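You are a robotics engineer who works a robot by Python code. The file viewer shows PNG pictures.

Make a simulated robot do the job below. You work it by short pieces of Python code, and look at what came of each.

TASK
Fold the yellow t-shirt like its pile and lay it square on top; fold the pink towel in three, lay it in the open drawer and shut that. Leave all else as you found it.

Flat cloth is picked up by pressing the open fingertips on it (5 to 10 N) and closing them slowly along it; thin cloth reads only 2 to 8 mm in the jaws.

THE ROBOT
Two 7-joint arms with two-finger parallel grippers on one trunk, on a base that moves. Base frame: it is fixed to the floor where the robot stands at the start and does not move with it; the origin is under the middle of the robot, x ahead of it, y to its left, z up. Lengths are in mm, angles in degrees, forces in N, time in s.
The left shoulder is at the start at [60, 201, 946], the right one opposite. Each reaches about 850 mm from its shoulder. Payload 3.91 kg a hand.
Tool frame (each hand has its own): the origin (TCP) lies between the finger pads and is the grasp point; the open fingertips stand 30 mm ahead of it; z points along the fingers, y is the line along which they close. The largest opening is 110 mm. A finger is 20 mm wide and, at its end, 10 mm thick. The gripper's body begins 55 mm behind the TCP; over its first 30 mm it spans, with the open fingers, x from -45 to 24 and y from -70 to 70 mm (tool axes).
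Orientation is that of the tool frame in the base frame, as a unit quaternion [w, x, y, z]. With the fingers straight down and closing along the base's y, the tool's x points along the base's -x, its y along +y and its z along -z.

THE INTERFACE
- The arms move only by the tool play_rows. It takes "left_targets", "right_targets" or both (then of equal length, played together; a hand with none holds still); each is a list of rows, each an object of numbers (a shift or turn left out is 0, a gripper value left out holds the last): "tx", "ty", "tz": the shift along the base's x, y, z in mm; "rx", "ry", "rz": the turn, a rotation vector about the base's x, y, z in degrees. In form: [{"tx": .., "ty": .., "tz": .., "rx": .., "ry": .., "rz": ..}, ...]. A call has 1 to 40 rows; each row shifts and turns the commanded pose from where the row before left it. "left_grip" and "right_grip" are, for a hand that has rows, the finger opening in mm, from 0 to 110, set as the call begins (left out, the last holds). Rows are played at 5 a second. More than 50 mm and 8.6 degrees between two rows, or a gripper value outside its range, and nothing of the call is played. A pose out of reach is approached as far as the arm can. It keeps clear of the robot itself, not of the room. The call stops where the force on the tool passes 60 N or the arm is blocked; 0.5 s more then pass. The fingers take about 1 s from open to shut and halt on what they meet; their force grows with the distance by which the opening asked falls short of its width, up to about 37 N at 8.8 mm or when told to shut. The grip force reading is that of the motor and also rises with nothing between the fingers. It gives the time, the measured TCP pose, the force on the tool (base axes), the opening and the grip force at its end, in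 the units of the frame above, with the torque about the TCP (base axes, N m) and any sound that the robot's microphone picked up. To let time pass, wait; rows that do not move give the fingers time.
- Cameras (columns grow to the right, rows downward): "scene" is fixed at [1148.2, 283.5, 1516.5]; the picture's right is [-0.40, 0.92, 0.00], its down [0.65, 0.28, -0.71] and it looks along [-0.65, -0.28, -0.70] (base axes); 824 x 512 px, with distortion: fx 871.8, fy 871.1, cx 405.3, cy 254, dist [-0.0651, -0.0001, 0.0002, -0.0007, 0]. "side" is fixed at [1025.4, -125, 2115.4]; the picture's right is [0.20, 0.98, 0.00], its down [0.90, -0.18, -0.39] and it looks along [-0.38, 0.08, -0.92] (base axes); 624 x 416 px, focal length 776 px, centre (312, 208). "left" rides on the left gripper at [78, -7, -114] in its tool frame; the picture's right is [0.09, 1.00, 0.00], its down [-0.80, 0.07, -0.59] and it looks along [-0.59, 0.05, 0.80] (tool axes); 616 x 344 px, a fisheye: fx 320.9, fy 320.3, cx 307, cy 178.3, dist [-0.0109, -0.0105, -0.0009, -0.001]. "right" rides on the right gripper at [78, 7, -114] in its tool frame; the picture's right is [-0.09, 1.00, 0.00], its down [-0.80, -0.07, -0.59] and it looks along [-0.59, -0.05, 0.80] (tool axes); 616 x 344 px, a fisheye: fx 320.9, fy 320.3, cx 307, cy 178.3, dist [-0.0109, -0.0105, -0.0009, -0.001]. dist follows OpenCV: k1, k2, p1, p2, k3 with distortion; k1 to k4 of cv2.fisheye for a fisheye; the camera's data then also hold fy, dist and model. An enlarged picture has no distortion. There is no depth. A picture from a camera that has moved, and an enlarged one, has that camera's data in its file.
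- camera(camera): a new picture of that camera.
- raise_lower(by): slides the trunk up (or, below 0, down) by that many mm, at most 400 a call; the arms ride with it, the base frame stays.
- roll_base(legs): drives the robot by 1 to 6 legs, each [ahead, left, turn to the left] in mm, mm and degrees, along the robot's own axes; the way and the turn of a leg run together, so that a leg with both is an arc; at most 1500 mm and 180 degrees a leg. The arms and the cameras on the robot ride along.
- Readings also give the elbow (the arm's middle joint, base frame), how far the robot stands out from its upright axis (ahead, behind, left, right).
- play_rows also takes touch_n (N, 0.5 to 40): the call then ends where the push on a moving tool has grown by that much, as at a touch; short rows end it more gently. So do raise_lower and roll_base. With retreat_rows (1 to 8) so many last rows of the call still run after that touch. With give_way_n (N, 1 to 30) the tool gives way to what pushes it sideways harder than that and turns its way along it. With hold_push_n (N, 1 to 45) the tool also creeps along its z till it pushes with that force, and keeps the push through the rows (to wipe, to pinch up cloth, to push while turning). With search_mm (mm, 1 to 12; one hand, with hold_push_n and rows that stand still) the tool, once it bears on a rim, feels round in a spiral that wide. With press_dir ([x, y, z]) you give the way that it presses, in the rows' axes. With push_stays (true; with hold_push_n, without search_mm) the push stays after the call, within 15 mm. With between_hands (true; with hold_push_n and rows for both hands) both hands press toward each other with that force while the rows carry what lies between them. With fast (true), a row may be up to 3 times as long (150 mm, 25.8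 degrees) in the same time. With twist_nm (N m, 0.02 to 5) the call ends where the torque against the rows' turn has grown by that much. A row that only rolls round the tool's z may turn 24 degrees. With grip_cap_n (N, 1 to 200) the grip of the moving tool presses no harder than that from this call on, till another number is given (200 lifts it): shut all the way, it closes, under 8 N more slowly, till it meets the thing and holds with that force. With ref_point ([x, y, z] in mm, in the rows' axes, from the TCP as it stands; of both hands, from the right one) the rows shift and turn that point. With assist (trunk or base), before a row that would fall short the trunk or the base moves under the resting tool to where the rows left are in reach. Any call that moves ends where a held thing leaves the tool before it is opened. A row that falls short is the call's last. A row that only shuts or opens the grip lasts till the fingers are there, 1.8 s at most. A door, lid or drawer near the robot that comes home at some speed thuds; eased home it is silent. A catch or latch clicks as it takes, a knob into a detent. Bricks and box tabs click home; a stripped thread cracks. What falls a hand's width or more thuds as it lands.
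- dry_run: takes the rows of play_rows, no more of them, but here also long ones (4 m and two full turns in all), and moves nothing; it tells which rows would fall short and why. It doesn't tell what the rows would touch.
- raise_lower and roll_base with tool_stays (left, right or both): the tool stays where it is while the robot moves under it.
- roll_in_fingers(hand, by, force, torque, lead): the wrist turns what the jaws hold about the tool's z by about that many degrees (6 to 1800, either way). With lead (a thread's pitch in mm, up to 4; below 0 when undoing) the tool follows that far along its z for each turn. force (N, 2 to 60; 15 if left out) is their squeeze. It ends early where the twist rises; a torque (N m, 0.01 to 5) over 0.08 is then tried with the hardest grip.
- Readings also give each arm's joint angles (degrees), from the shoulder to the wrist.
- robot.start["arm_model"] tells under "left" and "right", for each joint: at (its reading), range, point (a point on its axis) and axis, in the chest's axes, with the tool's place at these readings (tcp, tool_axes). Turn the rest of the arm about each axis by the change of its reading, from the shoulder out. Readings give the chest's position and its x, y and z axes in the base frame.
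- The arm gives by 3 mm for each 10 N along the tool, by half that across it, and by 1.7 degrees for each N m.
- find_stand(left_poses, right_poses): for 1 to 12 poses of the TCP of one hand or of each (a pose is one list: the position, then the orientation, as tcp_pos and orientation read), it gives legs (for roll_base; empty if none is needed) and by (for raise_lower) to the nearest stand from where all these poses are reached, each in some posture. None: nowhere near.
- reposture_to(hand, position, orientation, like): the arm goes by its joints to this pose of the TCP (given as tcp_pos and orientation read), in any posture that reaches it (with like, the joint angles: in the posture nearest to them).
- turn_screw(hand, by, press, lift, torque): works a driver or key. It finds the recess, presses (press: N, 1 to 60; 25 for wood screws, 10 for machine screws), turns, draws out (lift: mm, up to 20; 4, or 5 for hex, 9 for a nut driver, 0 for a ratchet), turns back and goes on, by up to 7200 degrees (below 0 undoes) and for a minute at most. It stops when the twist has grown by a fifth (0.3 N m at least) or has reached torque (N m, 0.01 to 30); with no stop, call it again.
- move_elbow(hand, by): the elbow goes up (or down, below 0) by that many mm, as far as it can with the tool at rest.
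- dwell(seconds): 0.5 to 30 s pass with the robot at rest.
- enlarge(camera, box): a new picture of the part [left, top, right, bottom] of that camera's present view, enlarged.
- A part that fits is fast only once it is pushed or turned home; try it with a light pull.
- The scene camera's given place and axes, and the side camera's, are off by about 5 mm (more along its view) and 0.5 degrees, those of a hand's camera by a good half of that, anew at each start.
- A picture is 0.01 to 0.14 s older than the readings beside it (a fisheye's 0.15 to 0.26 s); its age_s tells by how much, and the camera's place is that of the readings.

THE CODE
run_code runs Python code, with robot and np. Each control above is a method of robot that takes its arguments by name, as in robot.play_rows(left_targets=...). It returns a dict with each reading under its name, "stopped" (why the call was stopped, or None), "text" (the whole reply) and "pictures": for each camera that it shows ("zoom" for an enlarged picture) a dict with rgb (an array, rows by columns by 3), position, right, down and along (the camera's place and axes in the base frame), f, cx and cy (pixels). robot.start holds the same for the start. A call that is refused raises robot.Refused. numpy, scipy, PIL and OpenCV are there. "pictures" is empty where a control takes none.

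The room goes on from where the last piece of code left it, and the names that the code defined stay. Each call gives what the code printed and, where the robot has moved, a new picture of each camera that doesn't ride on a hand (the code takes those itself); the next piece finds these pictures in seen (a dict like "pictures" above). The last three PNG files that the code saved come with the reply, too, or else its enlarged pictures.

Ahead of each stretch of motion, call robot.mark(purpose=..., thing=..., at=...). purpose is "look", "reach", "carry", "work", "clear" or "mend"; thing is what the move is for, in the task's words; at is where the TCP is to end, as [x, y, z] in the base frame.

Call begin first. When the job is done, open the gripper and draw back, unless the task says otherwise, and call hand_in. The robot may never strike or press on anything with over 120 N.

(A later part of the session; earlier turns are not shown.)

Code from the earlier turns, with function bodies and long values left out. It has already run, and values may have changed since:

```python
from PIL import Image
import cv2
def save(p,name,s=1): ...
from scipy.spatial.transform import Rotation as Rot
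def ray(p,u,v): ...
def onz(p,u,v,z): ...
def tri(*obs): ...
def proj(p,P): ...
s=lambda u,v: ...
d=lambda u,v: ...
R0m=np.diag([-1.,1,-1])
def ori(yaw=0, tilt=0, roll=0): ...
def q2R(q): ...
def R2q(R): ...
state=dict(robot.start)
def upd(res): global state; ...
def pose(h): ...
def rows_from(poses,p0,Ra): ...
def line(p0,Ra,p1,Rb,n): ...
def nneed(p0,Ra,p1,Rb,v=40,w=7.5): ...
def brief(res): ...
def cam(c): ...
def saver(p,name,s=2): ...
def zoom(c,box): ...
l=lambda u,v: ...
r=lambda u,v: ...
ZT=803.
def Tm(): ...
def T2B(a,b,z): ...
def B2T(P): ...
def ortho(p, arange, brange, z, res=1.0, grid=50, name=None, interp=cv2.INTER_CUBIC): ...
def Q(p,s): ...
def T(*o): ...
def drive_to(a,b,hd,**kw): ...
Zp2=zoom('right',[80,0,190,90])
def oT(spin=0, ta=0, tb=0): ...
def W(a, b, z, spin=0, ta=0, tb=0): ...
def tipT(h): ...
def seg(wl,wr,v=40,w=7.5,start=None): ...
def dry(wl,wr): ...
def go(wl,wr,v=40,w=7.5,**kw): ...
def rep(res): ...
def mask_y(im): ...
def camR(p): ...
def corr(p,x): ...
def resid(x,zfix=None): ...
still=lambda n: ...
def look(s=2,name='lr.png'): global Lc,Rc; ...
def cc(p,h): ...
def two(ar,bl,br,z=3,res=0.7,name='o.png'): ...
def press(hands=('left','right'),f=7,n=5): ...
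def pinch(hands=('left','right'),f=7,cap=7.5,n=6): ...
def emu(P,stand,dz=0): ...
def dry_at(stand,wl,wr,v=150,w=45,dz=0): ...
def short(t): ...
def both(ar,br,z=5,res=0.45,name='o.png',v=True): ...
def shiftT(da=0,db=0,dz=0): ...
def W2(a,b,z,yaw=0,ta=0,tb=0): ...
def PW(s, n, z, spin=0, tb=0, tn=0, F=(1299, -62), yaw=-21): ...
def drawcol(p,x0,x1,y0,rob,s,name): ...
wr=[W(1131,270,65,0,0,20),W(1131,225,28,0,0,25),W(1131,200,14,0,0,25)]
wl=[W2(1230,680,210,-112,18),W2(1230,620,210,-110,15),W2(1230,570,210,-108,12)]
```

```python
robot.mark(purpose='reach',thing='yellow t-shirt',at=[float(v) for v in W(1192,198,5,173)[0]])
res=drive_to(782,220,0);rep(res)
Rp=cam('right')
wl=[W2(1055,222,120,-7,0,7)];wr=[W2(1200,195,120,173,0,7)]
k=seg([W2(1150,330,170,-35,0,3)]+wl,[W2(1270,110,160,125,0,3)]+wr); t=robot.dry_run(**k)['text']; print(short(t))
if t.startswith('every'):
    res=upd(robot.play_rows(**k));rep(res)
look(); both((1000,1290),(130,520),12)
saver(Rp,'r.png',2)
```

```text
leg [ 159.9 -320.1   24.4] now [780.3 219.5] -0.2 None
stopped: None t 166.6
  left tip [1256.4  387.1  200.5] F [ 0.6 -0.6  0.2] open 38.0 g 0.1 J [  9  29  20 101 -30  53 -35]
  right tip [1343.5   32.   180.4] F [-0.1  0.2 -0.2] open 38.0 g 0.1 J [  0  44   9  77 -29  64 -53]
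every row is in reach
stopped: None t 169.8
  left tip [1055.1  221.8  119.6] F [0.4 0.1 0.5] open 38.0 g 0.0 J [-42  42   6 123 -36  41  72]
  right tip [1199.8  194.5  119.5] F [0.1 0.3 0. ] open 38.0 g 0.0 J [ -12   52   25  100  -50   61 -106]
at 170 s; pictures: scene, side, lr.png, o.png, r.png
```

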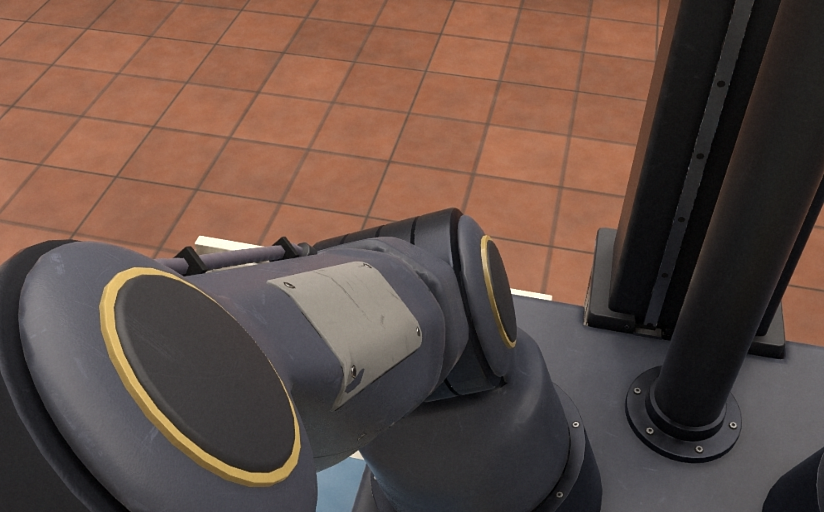

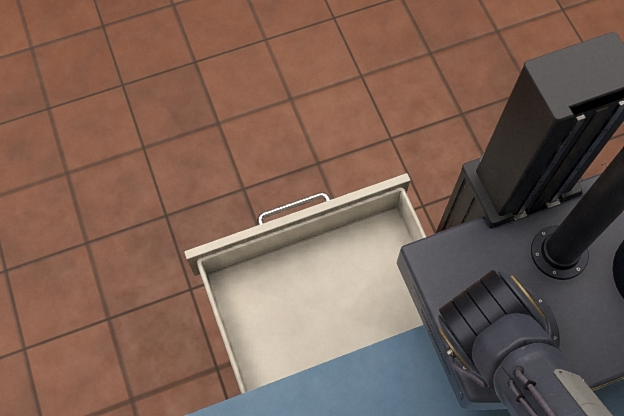

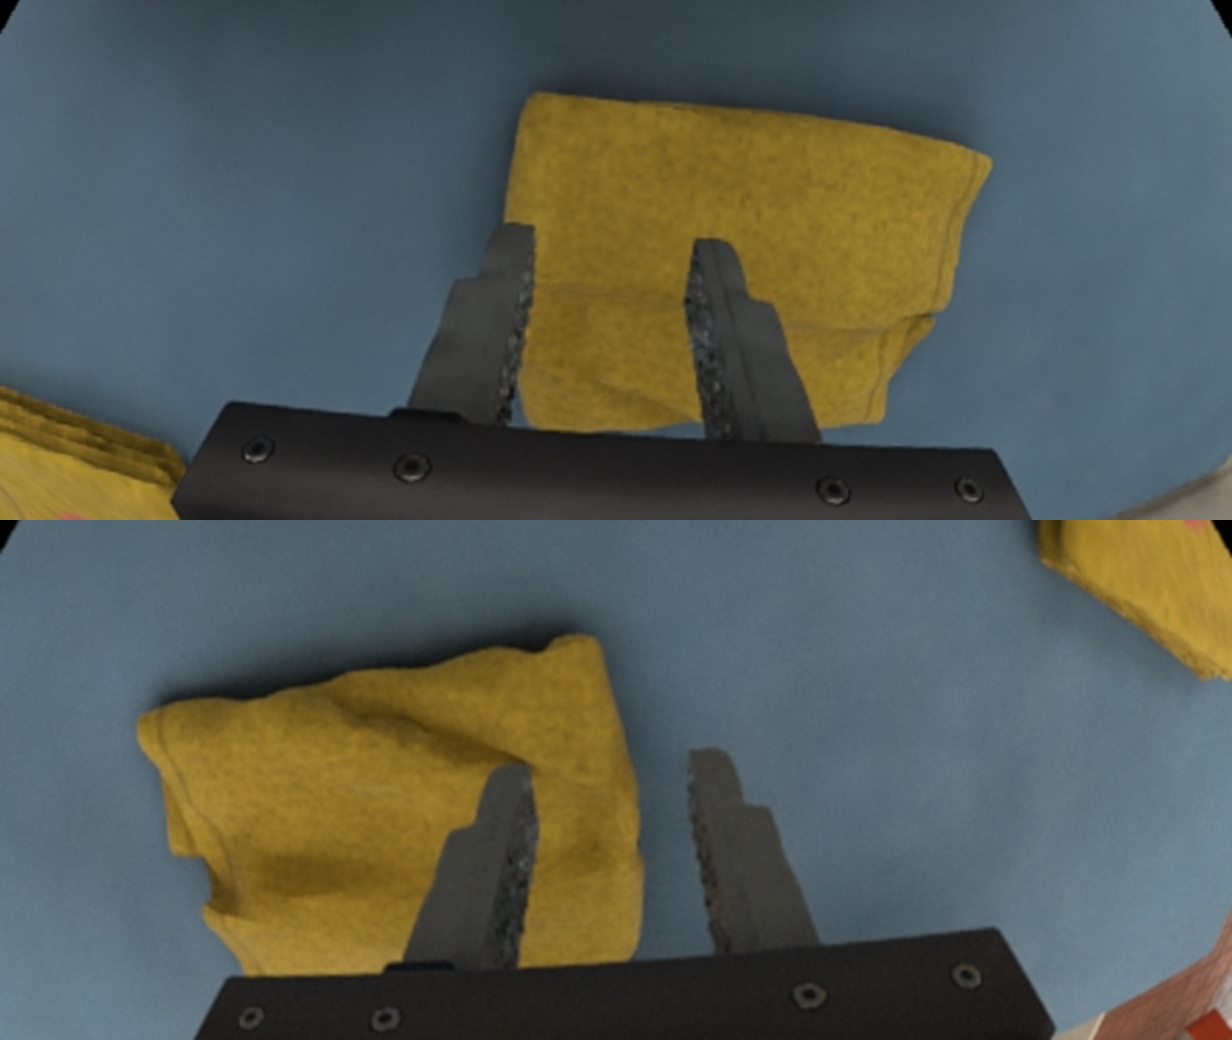

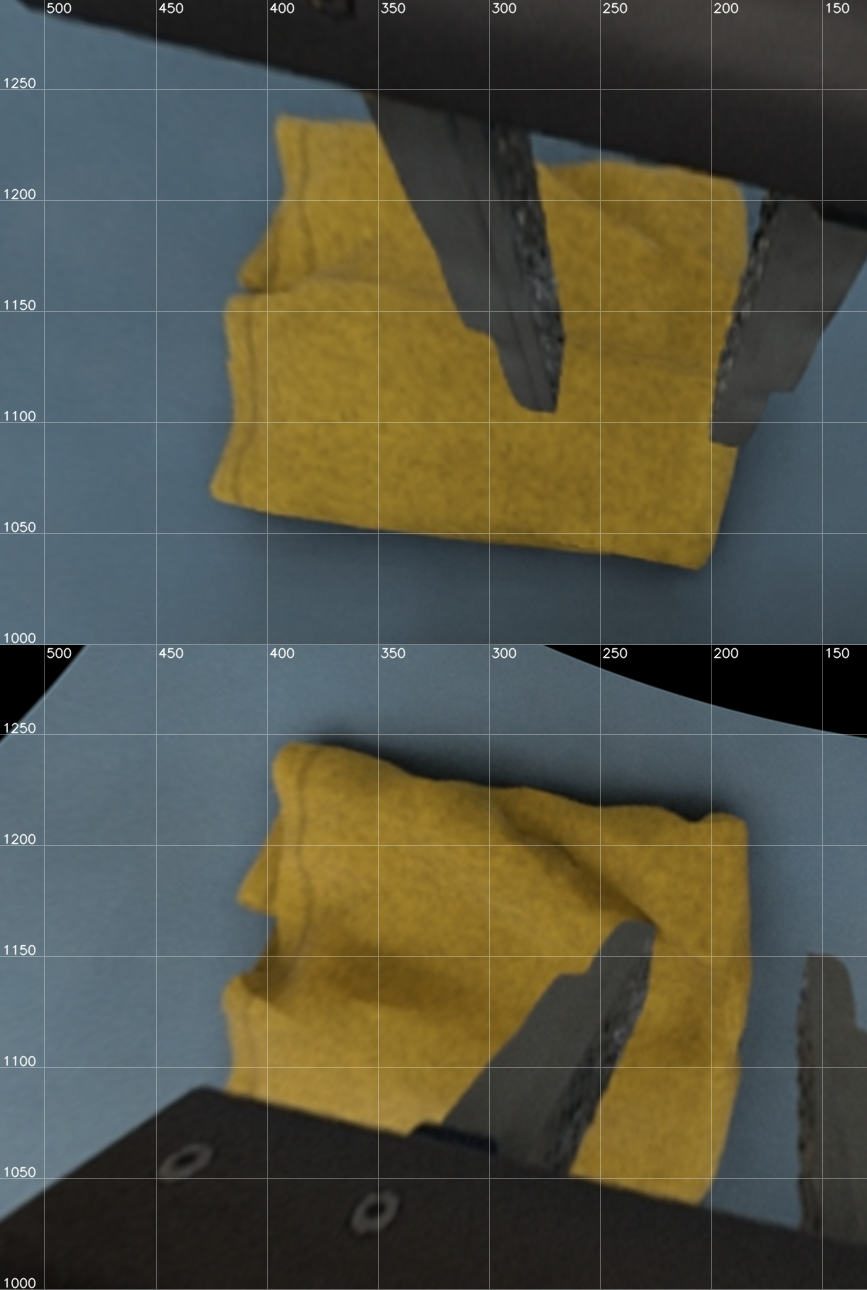

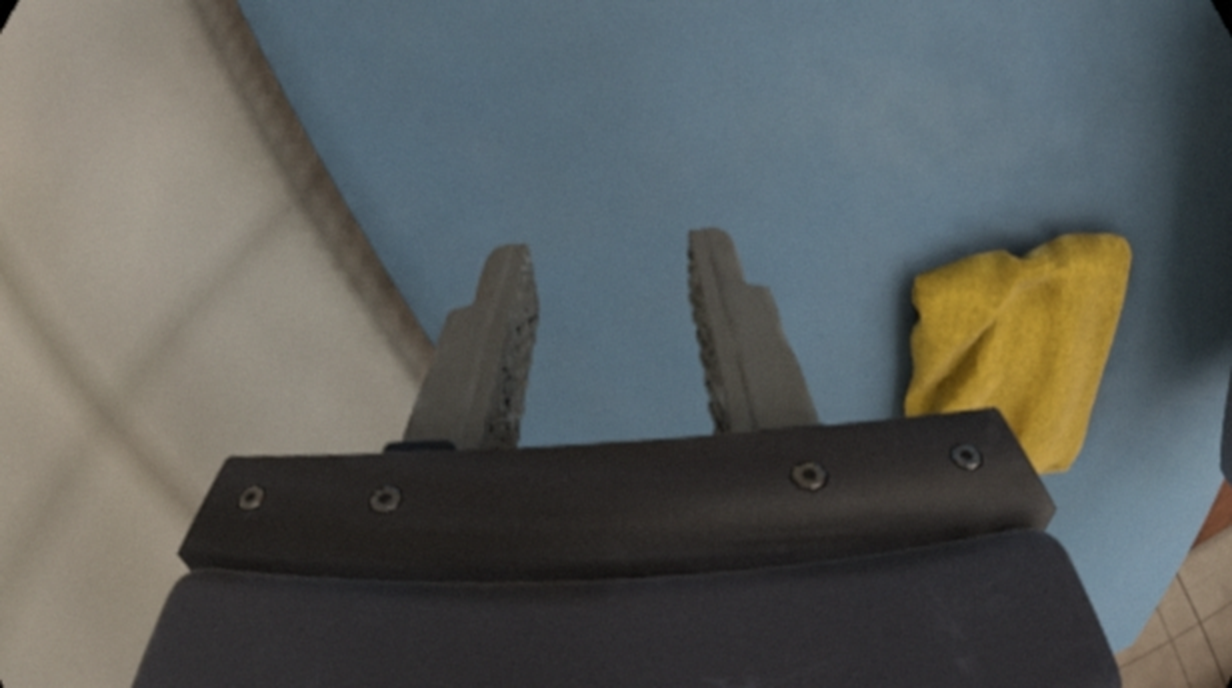

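```python
res=go([W2(1055,211,45,-8,0,7),W2(1055,210,15,-8,0,7)],[W2(1194,197,45,176,0,-7),W2(1194,196,15,176,0,-7)],v=30,left_grip=35,right_grip=35) if False else None
# W2 leans in the hand's own yawed frame: for the far hand (yaw 176) the sign flips; check the present lean first
for h in ('left','right'):
    p,R=pose(h); print(h,Tm().inv().apply(R.apply([0,0,1])))
def W3(a,b,z,yaw=0,spin=0,tb=0,ta=0):
    R=Tm()*Rot.from_euler('z',yaw,degrees=True)*Rot.from_euler('y',-ta,degrees=True)*Rot.from_euler('x',tb,degrees=True)*Rot.from_euler('z',spin,degrees=True)*Rot.from_matrix(R0m)
    return (T2B(a,b,ZT+z)-R.apply([0,0,30]),R)
wl=[W3(1055,211,45,-8,0,7),W3(1055,210,15,-8,0,7)];wr=[W3(1194,197,45,-4,179.9,7),W3(1194,196,15,-4,179.9,7)]
k=seg(wl,wr,v=28); t=robot.dry_run(**k)['text']; print(short(t))
if t.startswith('every'):
    res=upd(robot.play_rows(**k,left_grip=35,right_grip=35));rep(res)
    press(f=7,n=9)
    look()
```

```text
left [ 0.   0.1 -1. ]
right [-0.  -0.1 -1. ]
left hand would fall short: row 5 (row 5: the arm would meet the robot's body; short by 5.0 mm and 0.0 degrees
at 170 s; pictures: scene, side
```

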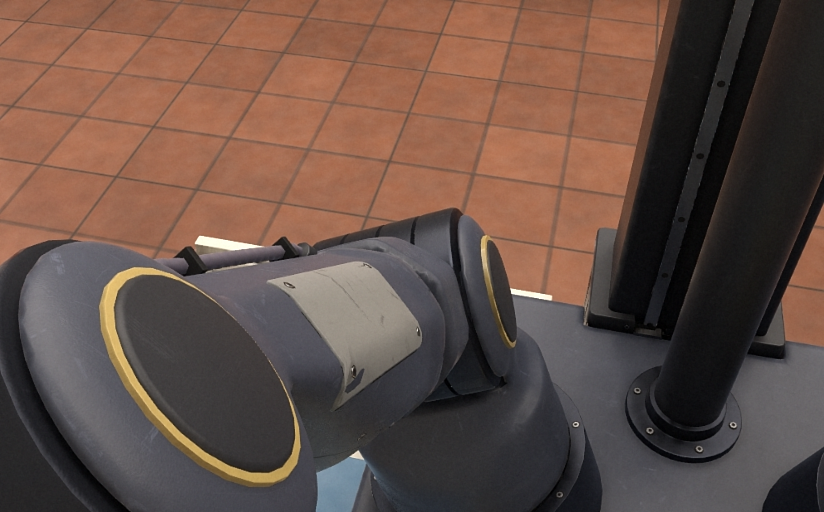

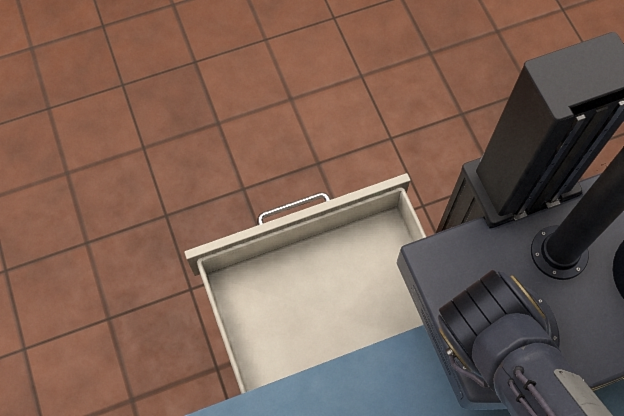

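```python
res=upd(robot.roll_base(legs=[[-28,0,0]],tool_stays='both'));rep(res);print(B2T([*state['robot x, y, heading'][:2],0]))
k=seg(wl,wr,v=28); 
t=robot.dry_run(**seg(wl+[W3(1055,211,0,-8,0,7)],wr+[W3(1194,197,0,-4,179.9,7)],v=28))['text']; print(short(t))
if t.startswith('every'):
    res=upd(robot.play_rows(**k,left_grip=35,right_grip=35));rep(res)
    press(f=7,n=9)
    look()
```

```text
stopped: None t 171.2
  left tip [1055.3  221.3  119.8] F [0.4 0.2 0.4] open 38.0 g 0.1 J [-39  42   5 119 -36  43  68]
  right tip [1200.9  194.6  119.9] F [-0.2  0.  -0.1] open 38.0 g 0.0 J [ -11   54   25   94  -50   63 -110]
[753.1 216.2   0. ]
every row is in reach
stopped: None t 172.8
  left tip [1054.5  209.6   14.8] F [0.4 0.  0.6] open 35.0 g 0.1 J [-43  61  -4 117 -44  26  76]
  right tip [1193.5  195.9   14.8] F [0.  0.2 0.3] open 35.0 g 0.0 J [  -2   62   21  101  -59   37 -110]
stopped: None t 174.8
  left tip [1055.3  211.1    3.6] F [ 0.8 -0.1  3.9] open 35.0 g 0.0 J [-43  63  -5 116 -44  24  76]
  right tip [1194.4  197.3    1.9] F [-0.6 -0.5  5.7] open 35.0 g 0.0 J [  -2   64   20  100  -60   36 -110]
at 177 s; pictures: scene, side, lr.png
```

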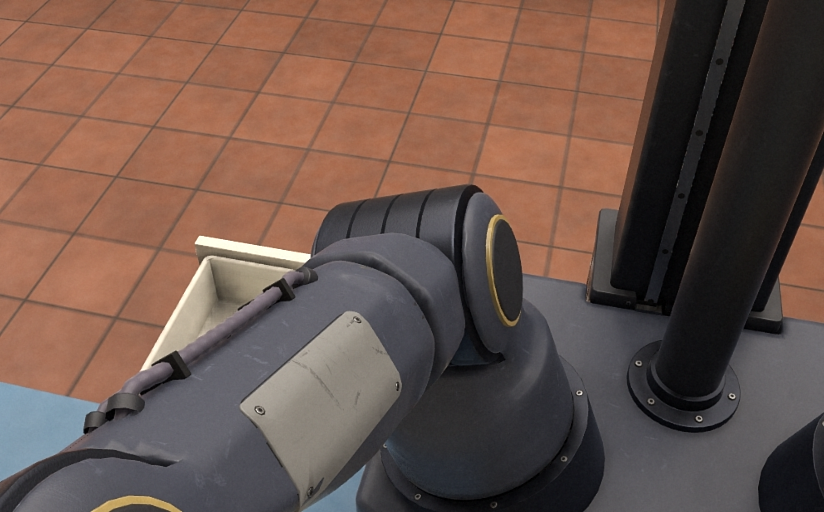

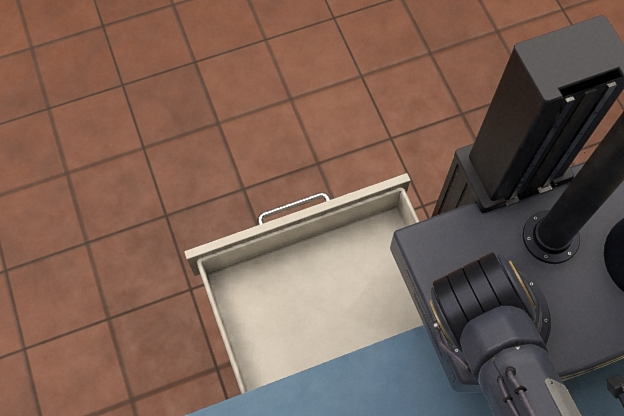

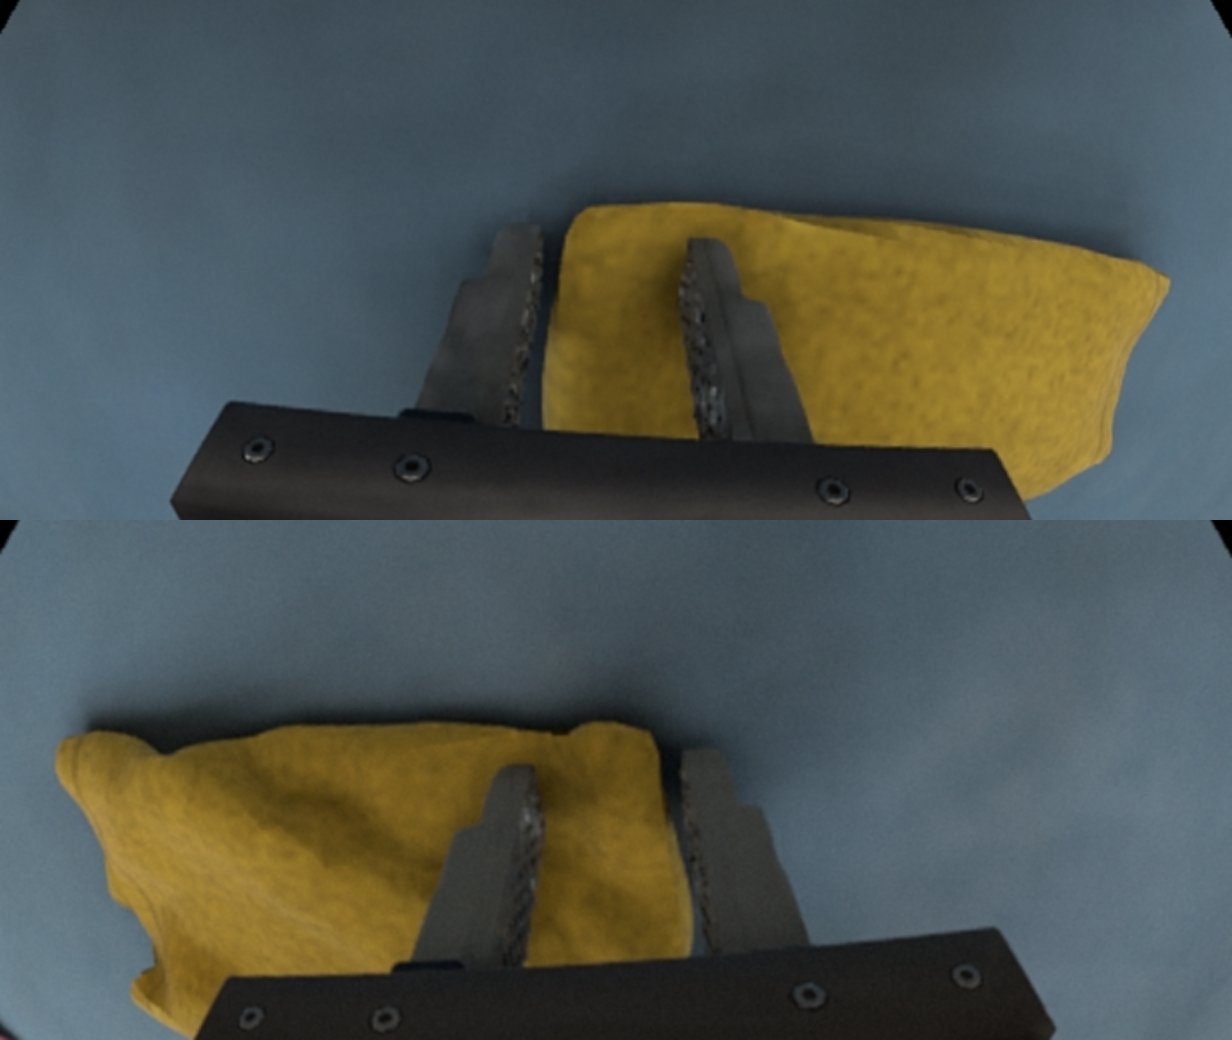

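```python
pinch(f=7)
res=upd(robot.play_rows(left_targets=still(4),right_targets=still(4),left_grip=0,right_grip=0,grip_cap_n=20));rep(res)
look(name='lr0.png')
robot.mark(purpose='carry',thing='yellow t-shirt',at=[float(v) for v in PW(-12,70,58,179.9,-35)[0]])
if min(state['left_opening'],state['right_opening'])>5:
    res=go([W3(1055,216,28,-7,0,7),W3(1057,232,75,-7,0,4)],[W3(1197,201,28,-6,179.9,7),W3(1201,215,75,-6,179.9,4)],v=20)
    look()
```

```text
stopped: None t 184.2
  left tip [1054.9  211.2    4.1] F [-0.   0.4  6.5] open 13.2 g 6.4 J [-43  63  -5 116 -44  25  76]
  right tip [1195.   198.4    3.1] F [0.1 0.1 8.1] open 14.5 g 4.2 J [  -2   64   20  100  -60   36 -110]
stopped: None t 186.1
  left tip [1054.5  211.5    4.7] F [0.6 1.3 8.5] open 8.2 g 18.3 J [-44  63  -5 116 -44  24  77]
  right tip [1195.3  199.     3.8] F [ 0.3  1.2 10.7] open 5.9 g 20.5 J [  -2   64   20  100  -60   36 -110]
stopped: None t 188.9
  left tip [1056.9  232.4   71.8] F [ 1.3 -0.3  0.3] open 6.9 g 18.4 J [-37  48   0 122 -40  31  68]
  right tip [1199.8  213.9   70.8] F [-0.3 -0.  -0.1] open 5.6 g 19.6 J [  -6   58   24   98  -53   48 -109]
at 189 s; pictures: scene, side, lr0.png, lr.png
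```

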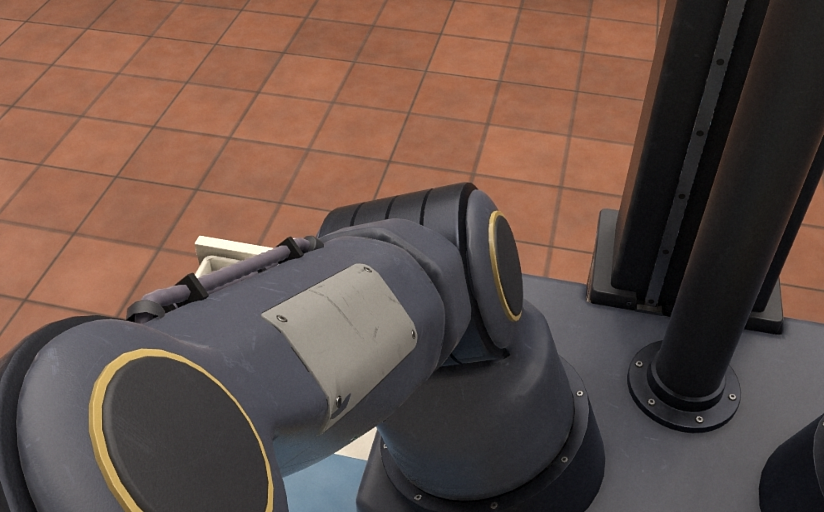

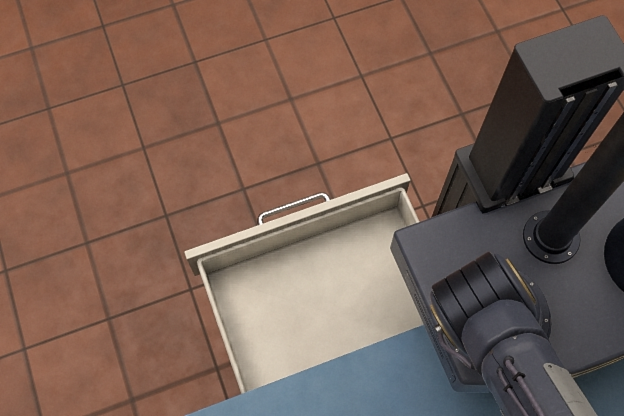

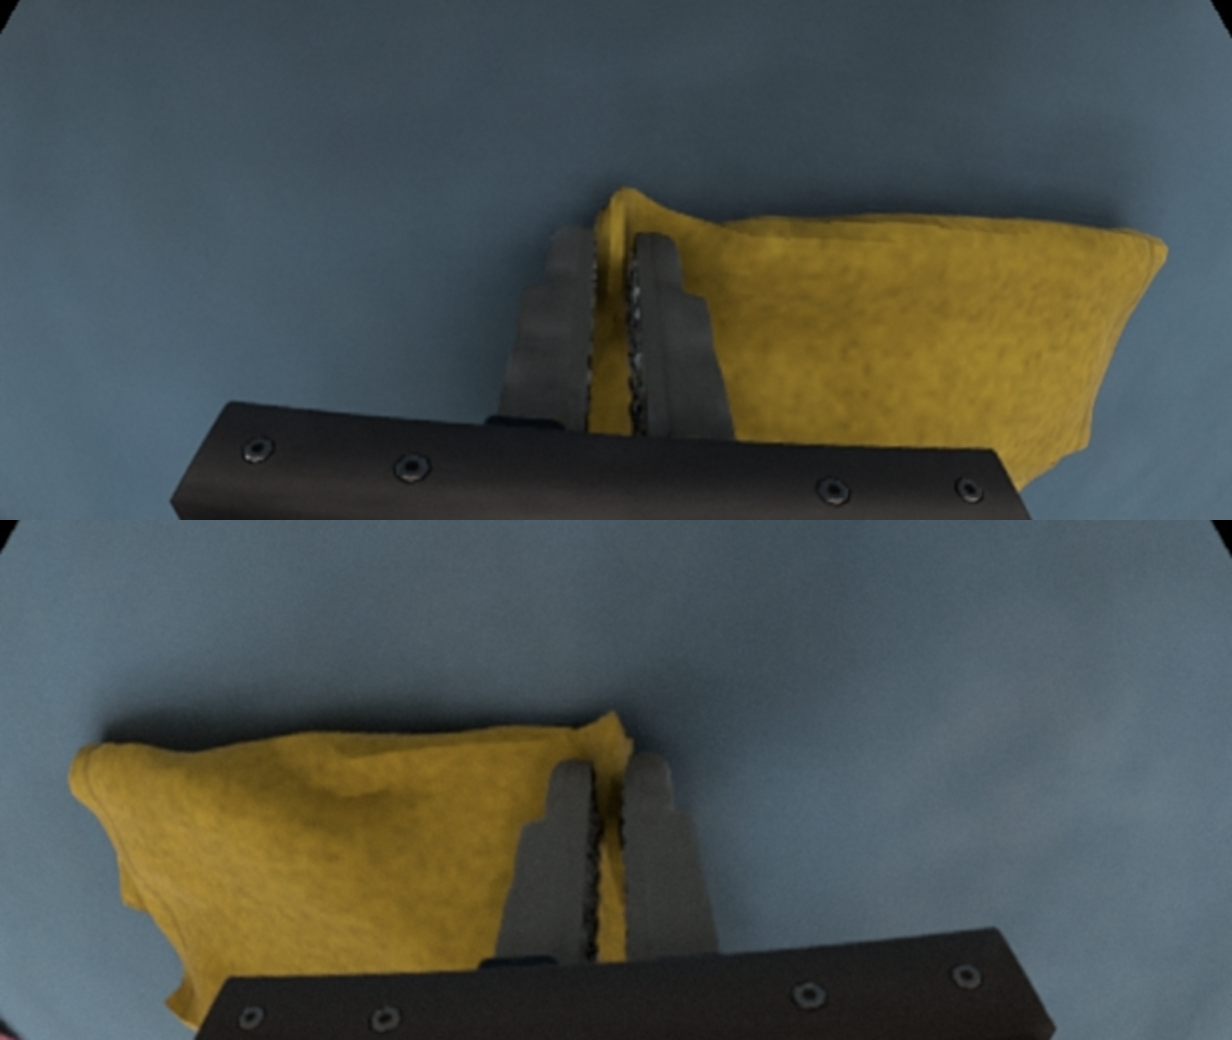

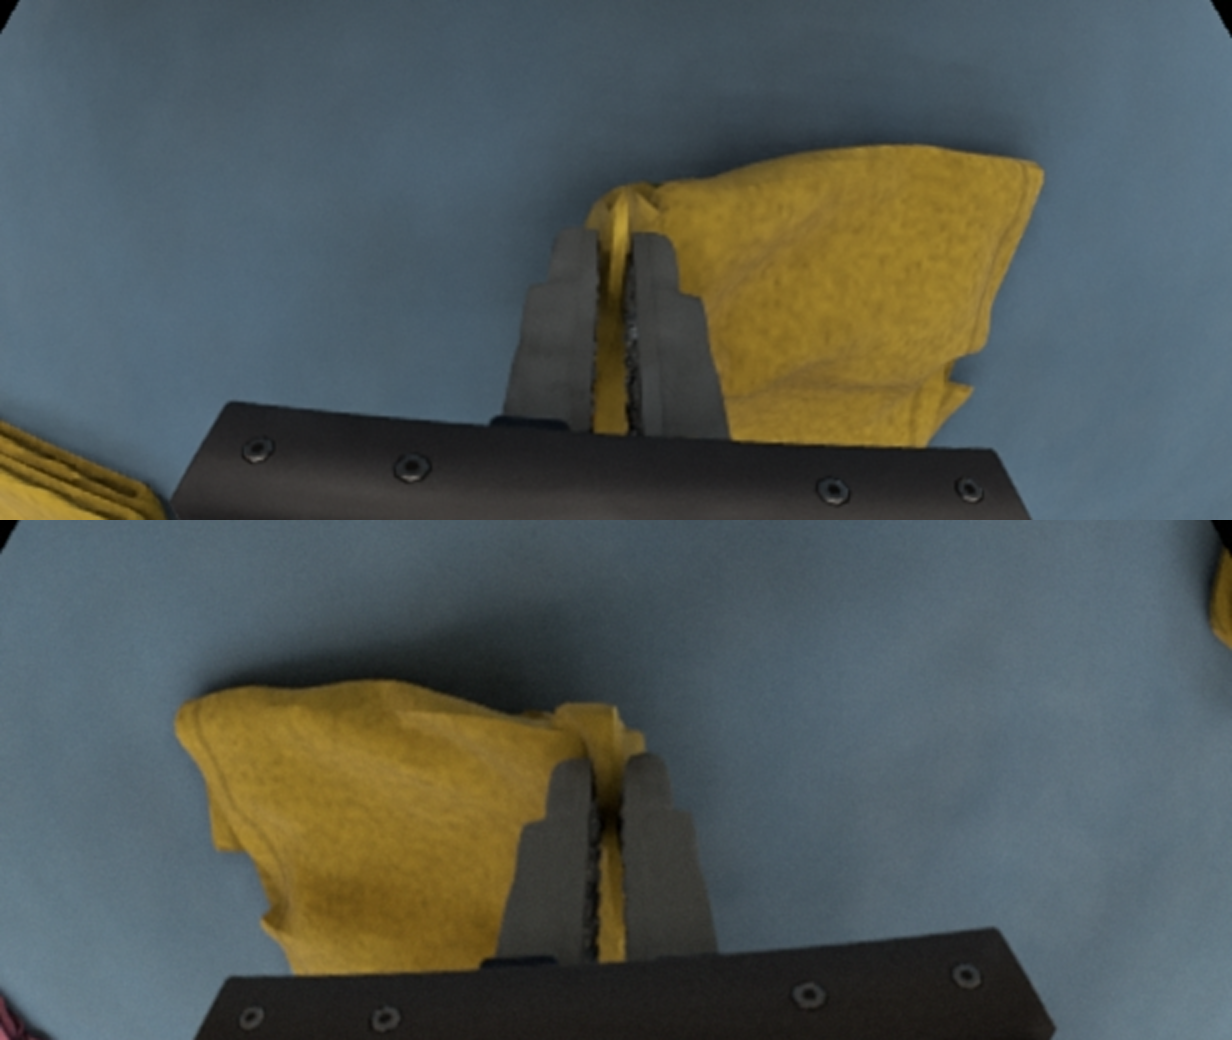

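```python
def hold2(a,b,z,yaw,tl,tr,half=73.5,ta_r=0,ta_l=0):
    d=Rot.from_euler('z',yaw,degrees=True).apply([half,0,0])
    return W3(a-d[0],b-d[1],z,yaw,0,tl,ta_l),W3(a+d[0],b+d[1],z,yaw,179.9,tr,ta_r)
ps=[hold2(1133,235,150,-7,2,2),hold2(1138,225,230,-8,0,0),hold2(1150,170,310,-10,0,0)]
wl,wr=[p[0] for p in ps],[p[1] for p in ps]
k=seg(wl,wr,v=26); t=robot.dry_run(**k)['text']; print(short(t))
if t.startswith('every'):
    res=upd(robot.play_rows(**k));rep(res)
    look(); saver(zoom('left',[220,0,400,170]),'z1.png',1.5); saver(zoom('right',[220,0,400,170]),'z2.png',1.5)
```

```text
every row is in reach
stopped: None t 192.0
  left tip [1077.7  183.1  310.2] F [ 1.3  0.3 -0.2] open 6.9 g 18.5 J [-37  25  15 100 -20  73  50]
  right tip [1222.5  156.9  310.4] F [-0.3  0.2 -0.5] open 5.6 g 19.0 J [  -5   35   34   83  -35   82 -124]
at 193 s; pictures: scene, side, lr.png, z1.png, z2.png
```

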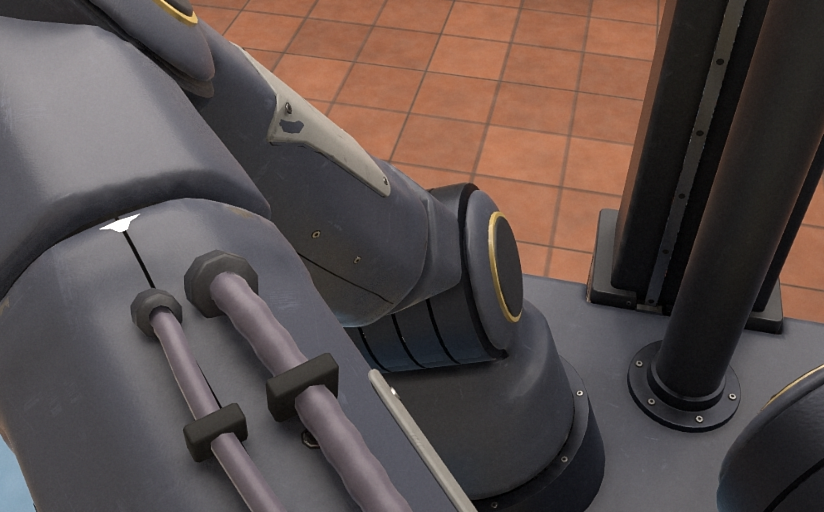

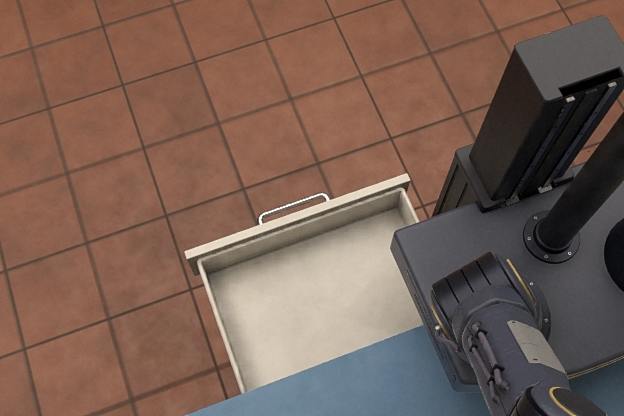

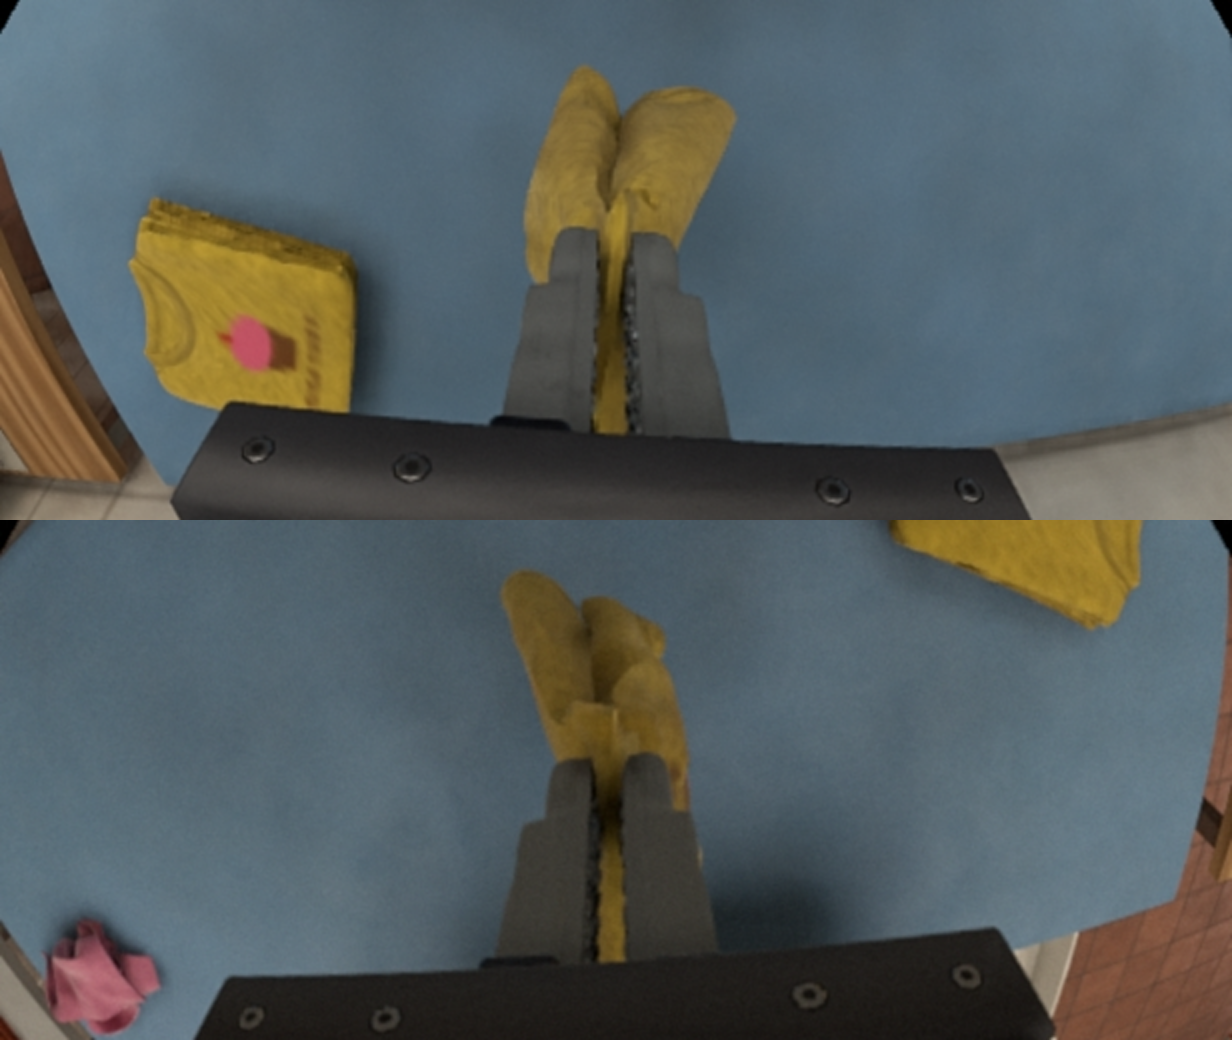

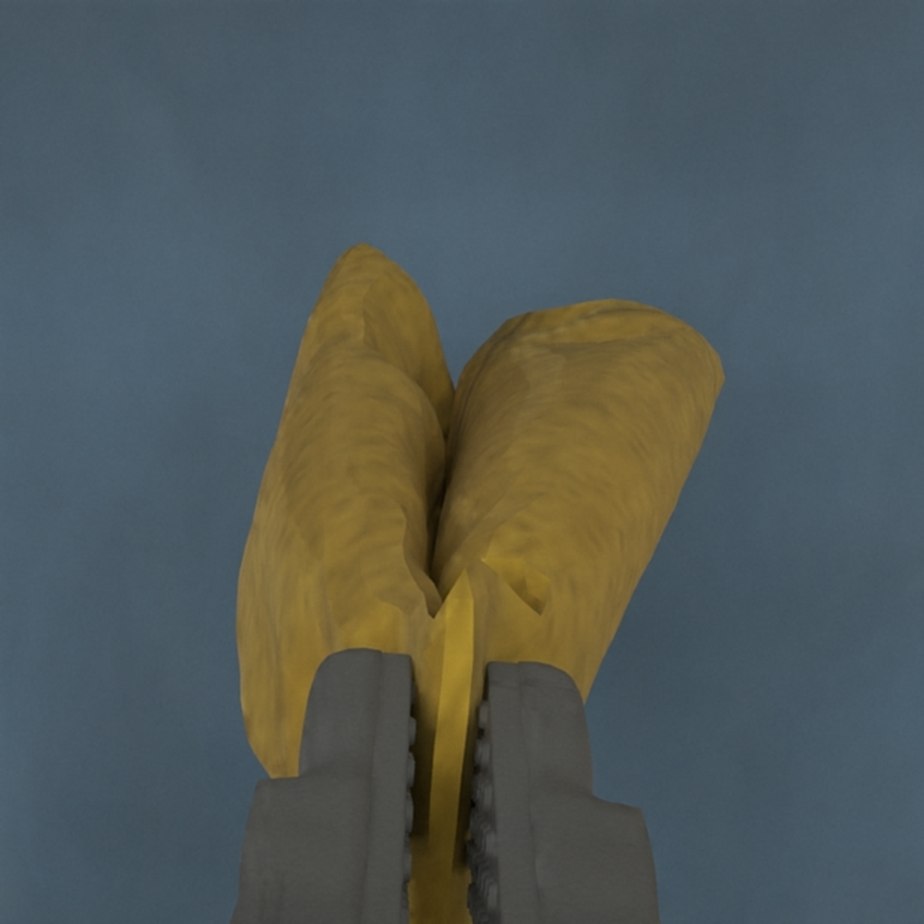

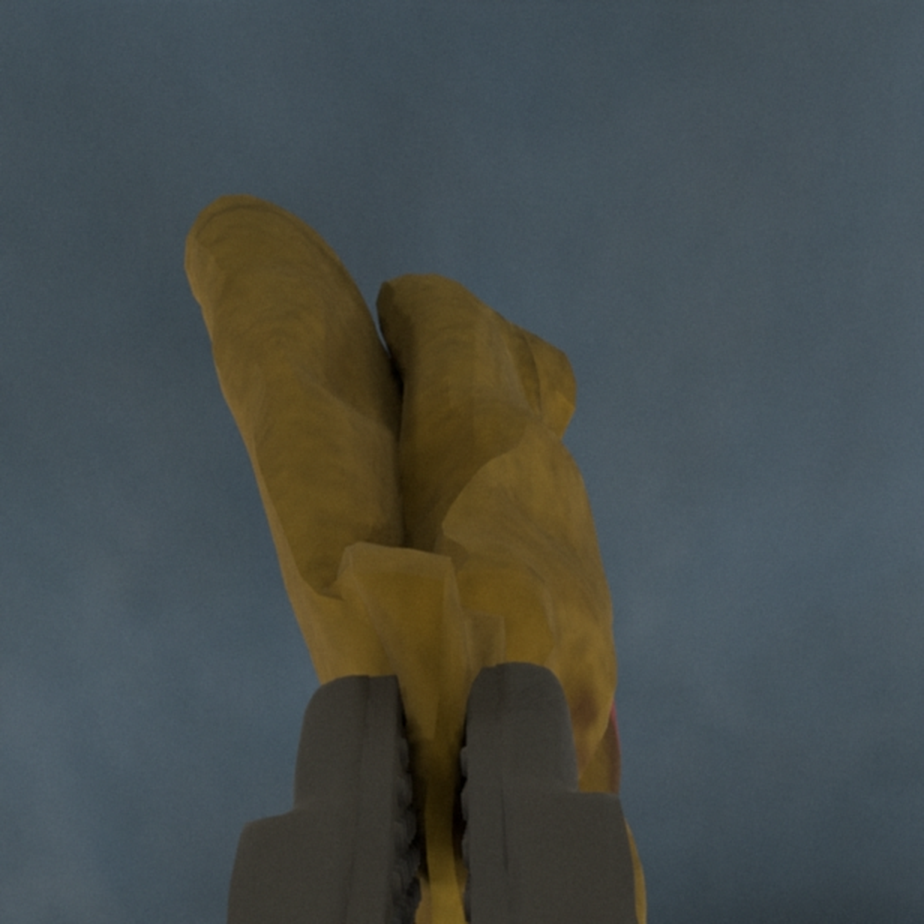

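```python
Zq=zoom('left',[55,90,195,230]);Zr=zoom('right',[435,0,585,100])
def pileview(p,z,name=None,res=0.45,F=(1299,-62),yaw=-21,sr=(-300,60),nr=(-150,150)):
    s=np.arange(sr[1],sr[0],-res); n=np.arange(nr[1],nr[0],-res); Ss,Nn=np.meshgrid(s,n)
    d=Rot.from_euler('z',yaw,degrees=True).apply(np.stack([Nn.ravel(),Ss.ravel(),0*Ss.ravel()],1))+[F[0],F[1],ZT+z]
    uv=proj(p,Tm().apply(d)).astype(np.float32)
    im=cv2.remap(np.ascontiguousarray(p['rgb']),uv[:,0].reshape(Ss.shape),uv[:,1].reshape(Ss.shape),cv2.INTER_CUBIC)
    ov=im.copy()
    for v in range(-150,151,50):
        y=int((nr[1]-v)/res); cv2.line(ov,(0,y),(im.shape[1],y),(255,255,255),1); cv2.putText(im,str(v),(2,y-2),0,.42,(255,255,255),1)
    for v in range(-300,61,50):
        x=int((sr[1]-v)/res); cv2.line(ov,(x,0),(x,im.shape[0]),(255,255,255),1); cv2.putText(im,str(v),(x+2,12),0,.42,(255,255,255),1)
    im=cv2.addWeighted(ov,.3,im,.7,0)
    if name: Image.fromarray(im).save(name)
    return im
Image.fromarray(np.hstack([pileview(cc(Zq,'left'),36),pileview(cc(Zr,'right'),36)])).save('o.png')
Image.fromarray(np.hstack([pileview(cc(Zq,'left'),0),pileview(cc(Zp2,'right'),36)])).save('o2.png')
```

```text
at 193 s; pictures: o.png, o2.png
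```

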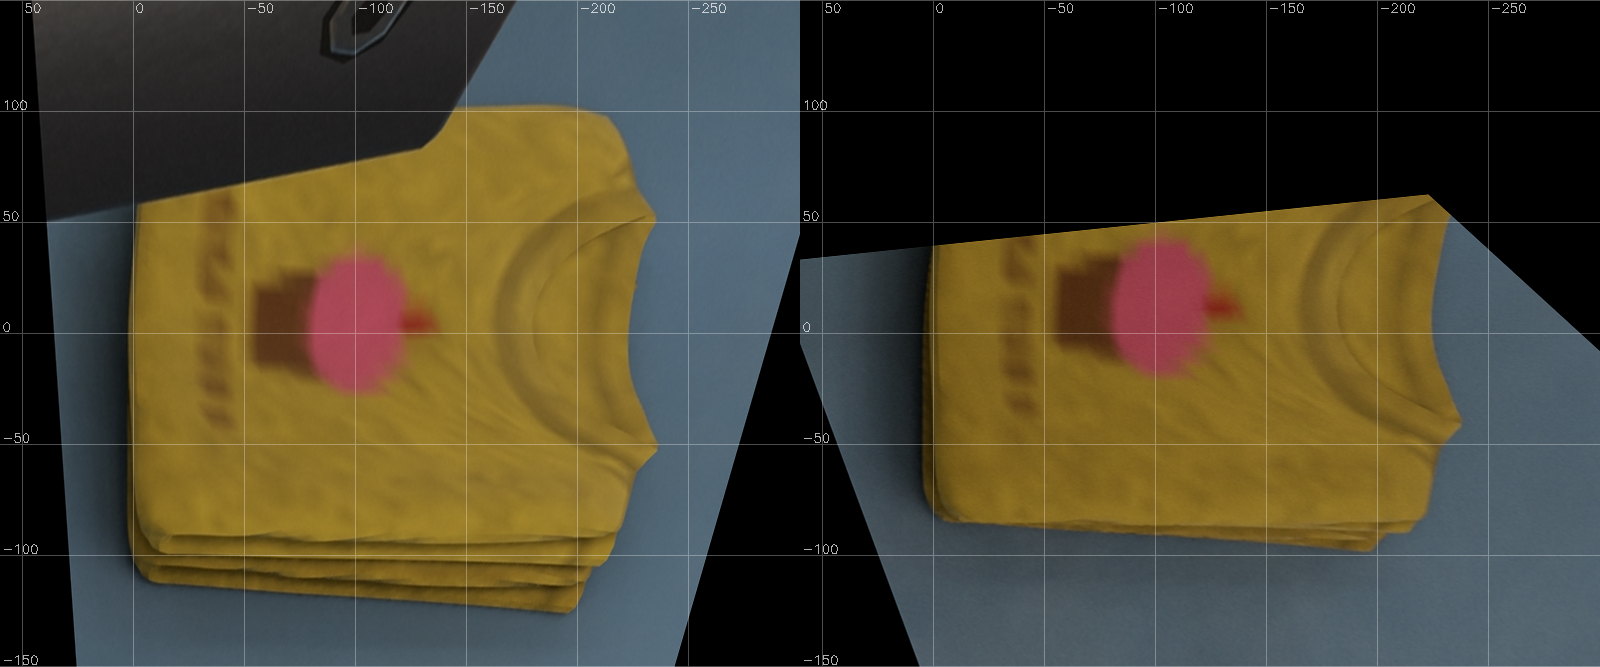

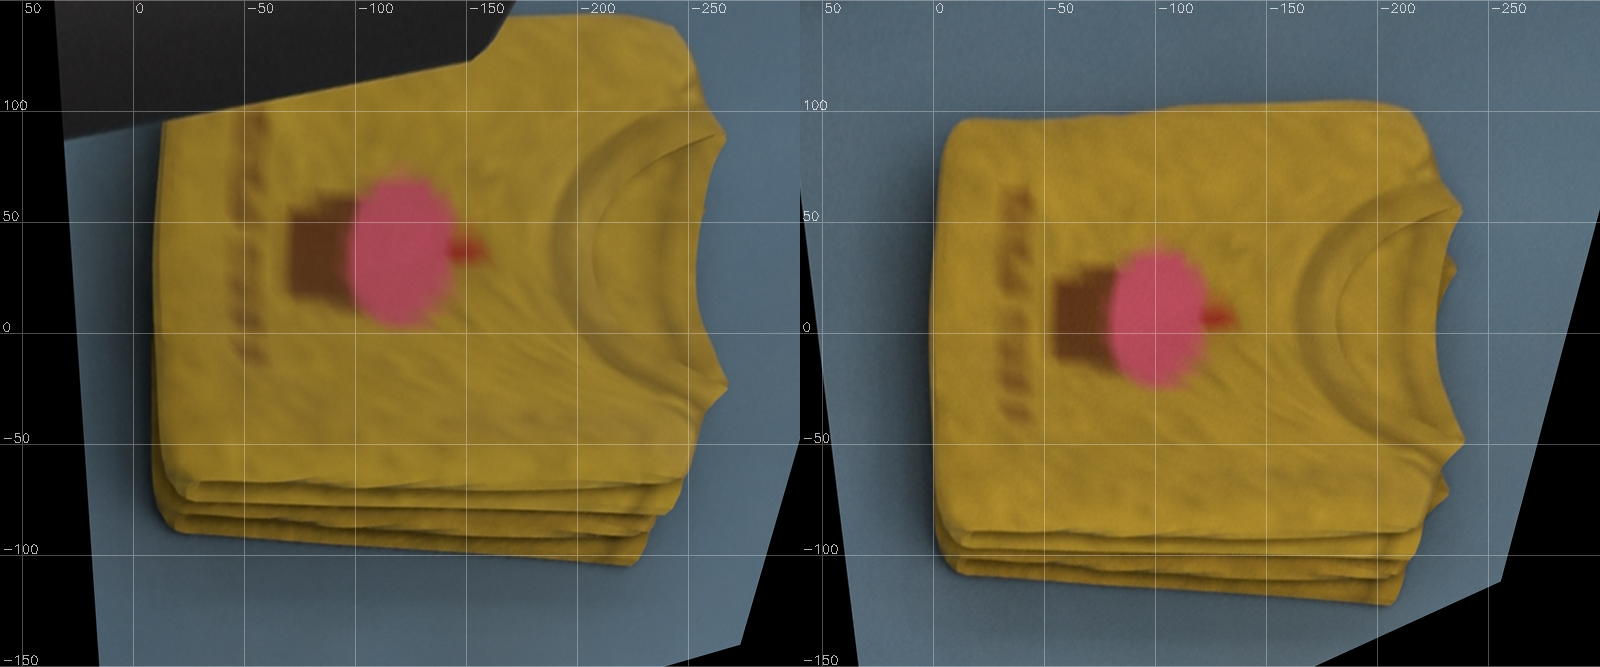

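```python
def P2(s,z,tl,tr,n0=6,half=73.5,yaw=-22):
    return PW(s,n0-half,z,0,tl,yaw=yaw),PW(s,n0+half,z,179.9,tr,yaw=yaw)
def laypath(s0):
    pre=[hold2(1200,60,315,-15,-25,-12),P2(-120,315,-52,-28),P2(s0,300,-68,-38),P2(s0,272,-68,-38)]
    f=lambda q:-10+(s0+10)*q
    lay=[P2(f(.8),247,-66,-38),P2(f(.58),208,-63,-38),P2(f(.36),158,-60,-38),P2(f(.16),103,-57,-38),P2(-10,54,-55,-38),P2(30,80,-50,-30)]
    return pre,lay
for stand in [(753,216,0),(785,212,0),(795,210,-4)]:
  for s0 in (-270,-300):
    pre,lay=laypath(s0); ps=pre+lay
    n,t=dry_at(stand,[p[0] for p in ps],[p[1] for p in ps],v=100,w=20); print(stand,s0,n,short(t))
```

```text
(753, 216, 0) -270 14 every row is in reach
(753, 216, 0) -300 14 left hand would fall short: row 7, 8 (row 7: joint 4 at its end (1 is at the shoulder); short by 27.0 mm and 2.0 degrees
(785, 212, 0) -270 14 every row is in reach
(785, 212, 0) -300 14 every row is in reach
(795, 210, -4) -270 14 every row is in reach
(795, 210, -4) -300 14 every row is in reach
at 193 s; pictures: scene, side
```

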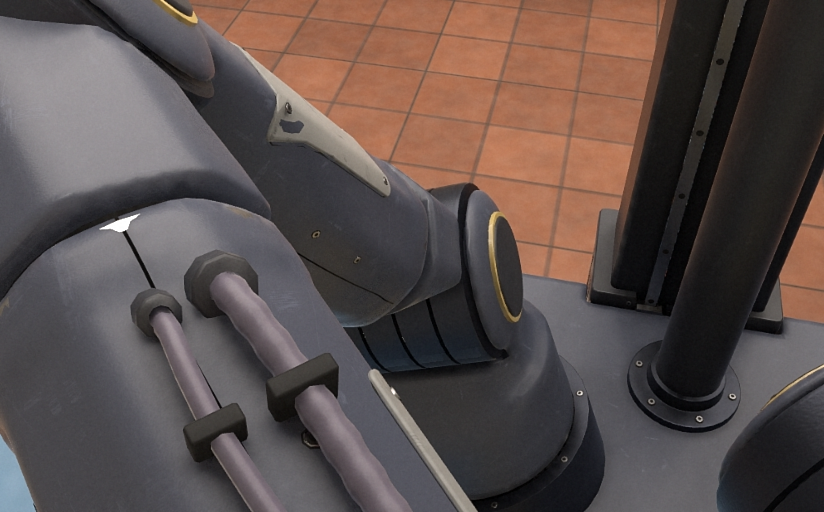

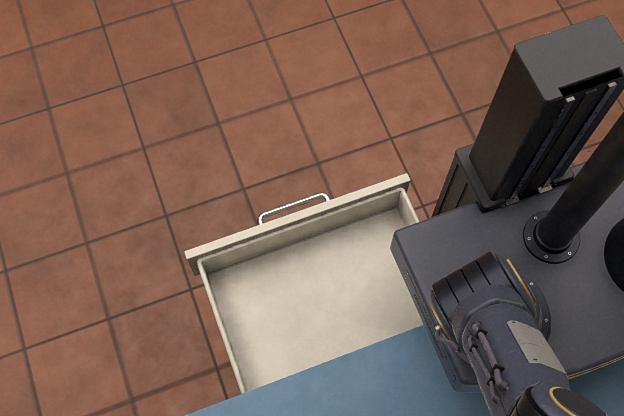

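```python
pre,lay=laypath(-272); ps=pre[:3]
k=seg([p[0] for p in ps],[p[1] for p in ps],v=32); t=robot.dry_run(**k)['text']; print(short(t))
if t.startswith('every'):
    res=upd(robot.play_rows(**k));rep(res)
    upd(robot.dwell(seconds=0.6))
    look()
```

```text
every row is in reach
stopped: None t 197.9
  left tip [1135.4 -290.8  299.5] F [ 0.  -1.1 -1.4] open 5.9 g 17.9 J [-48  96  40  10  10  60  17]
  right tip [1270.6 -344.2  299. ] F [-0.6 -0.3 -0.6] open 5.6 g 18.5 J [  21   41   11   54  -64   90 -166]
at 200 s; pictures: scene, side, lr.png
```

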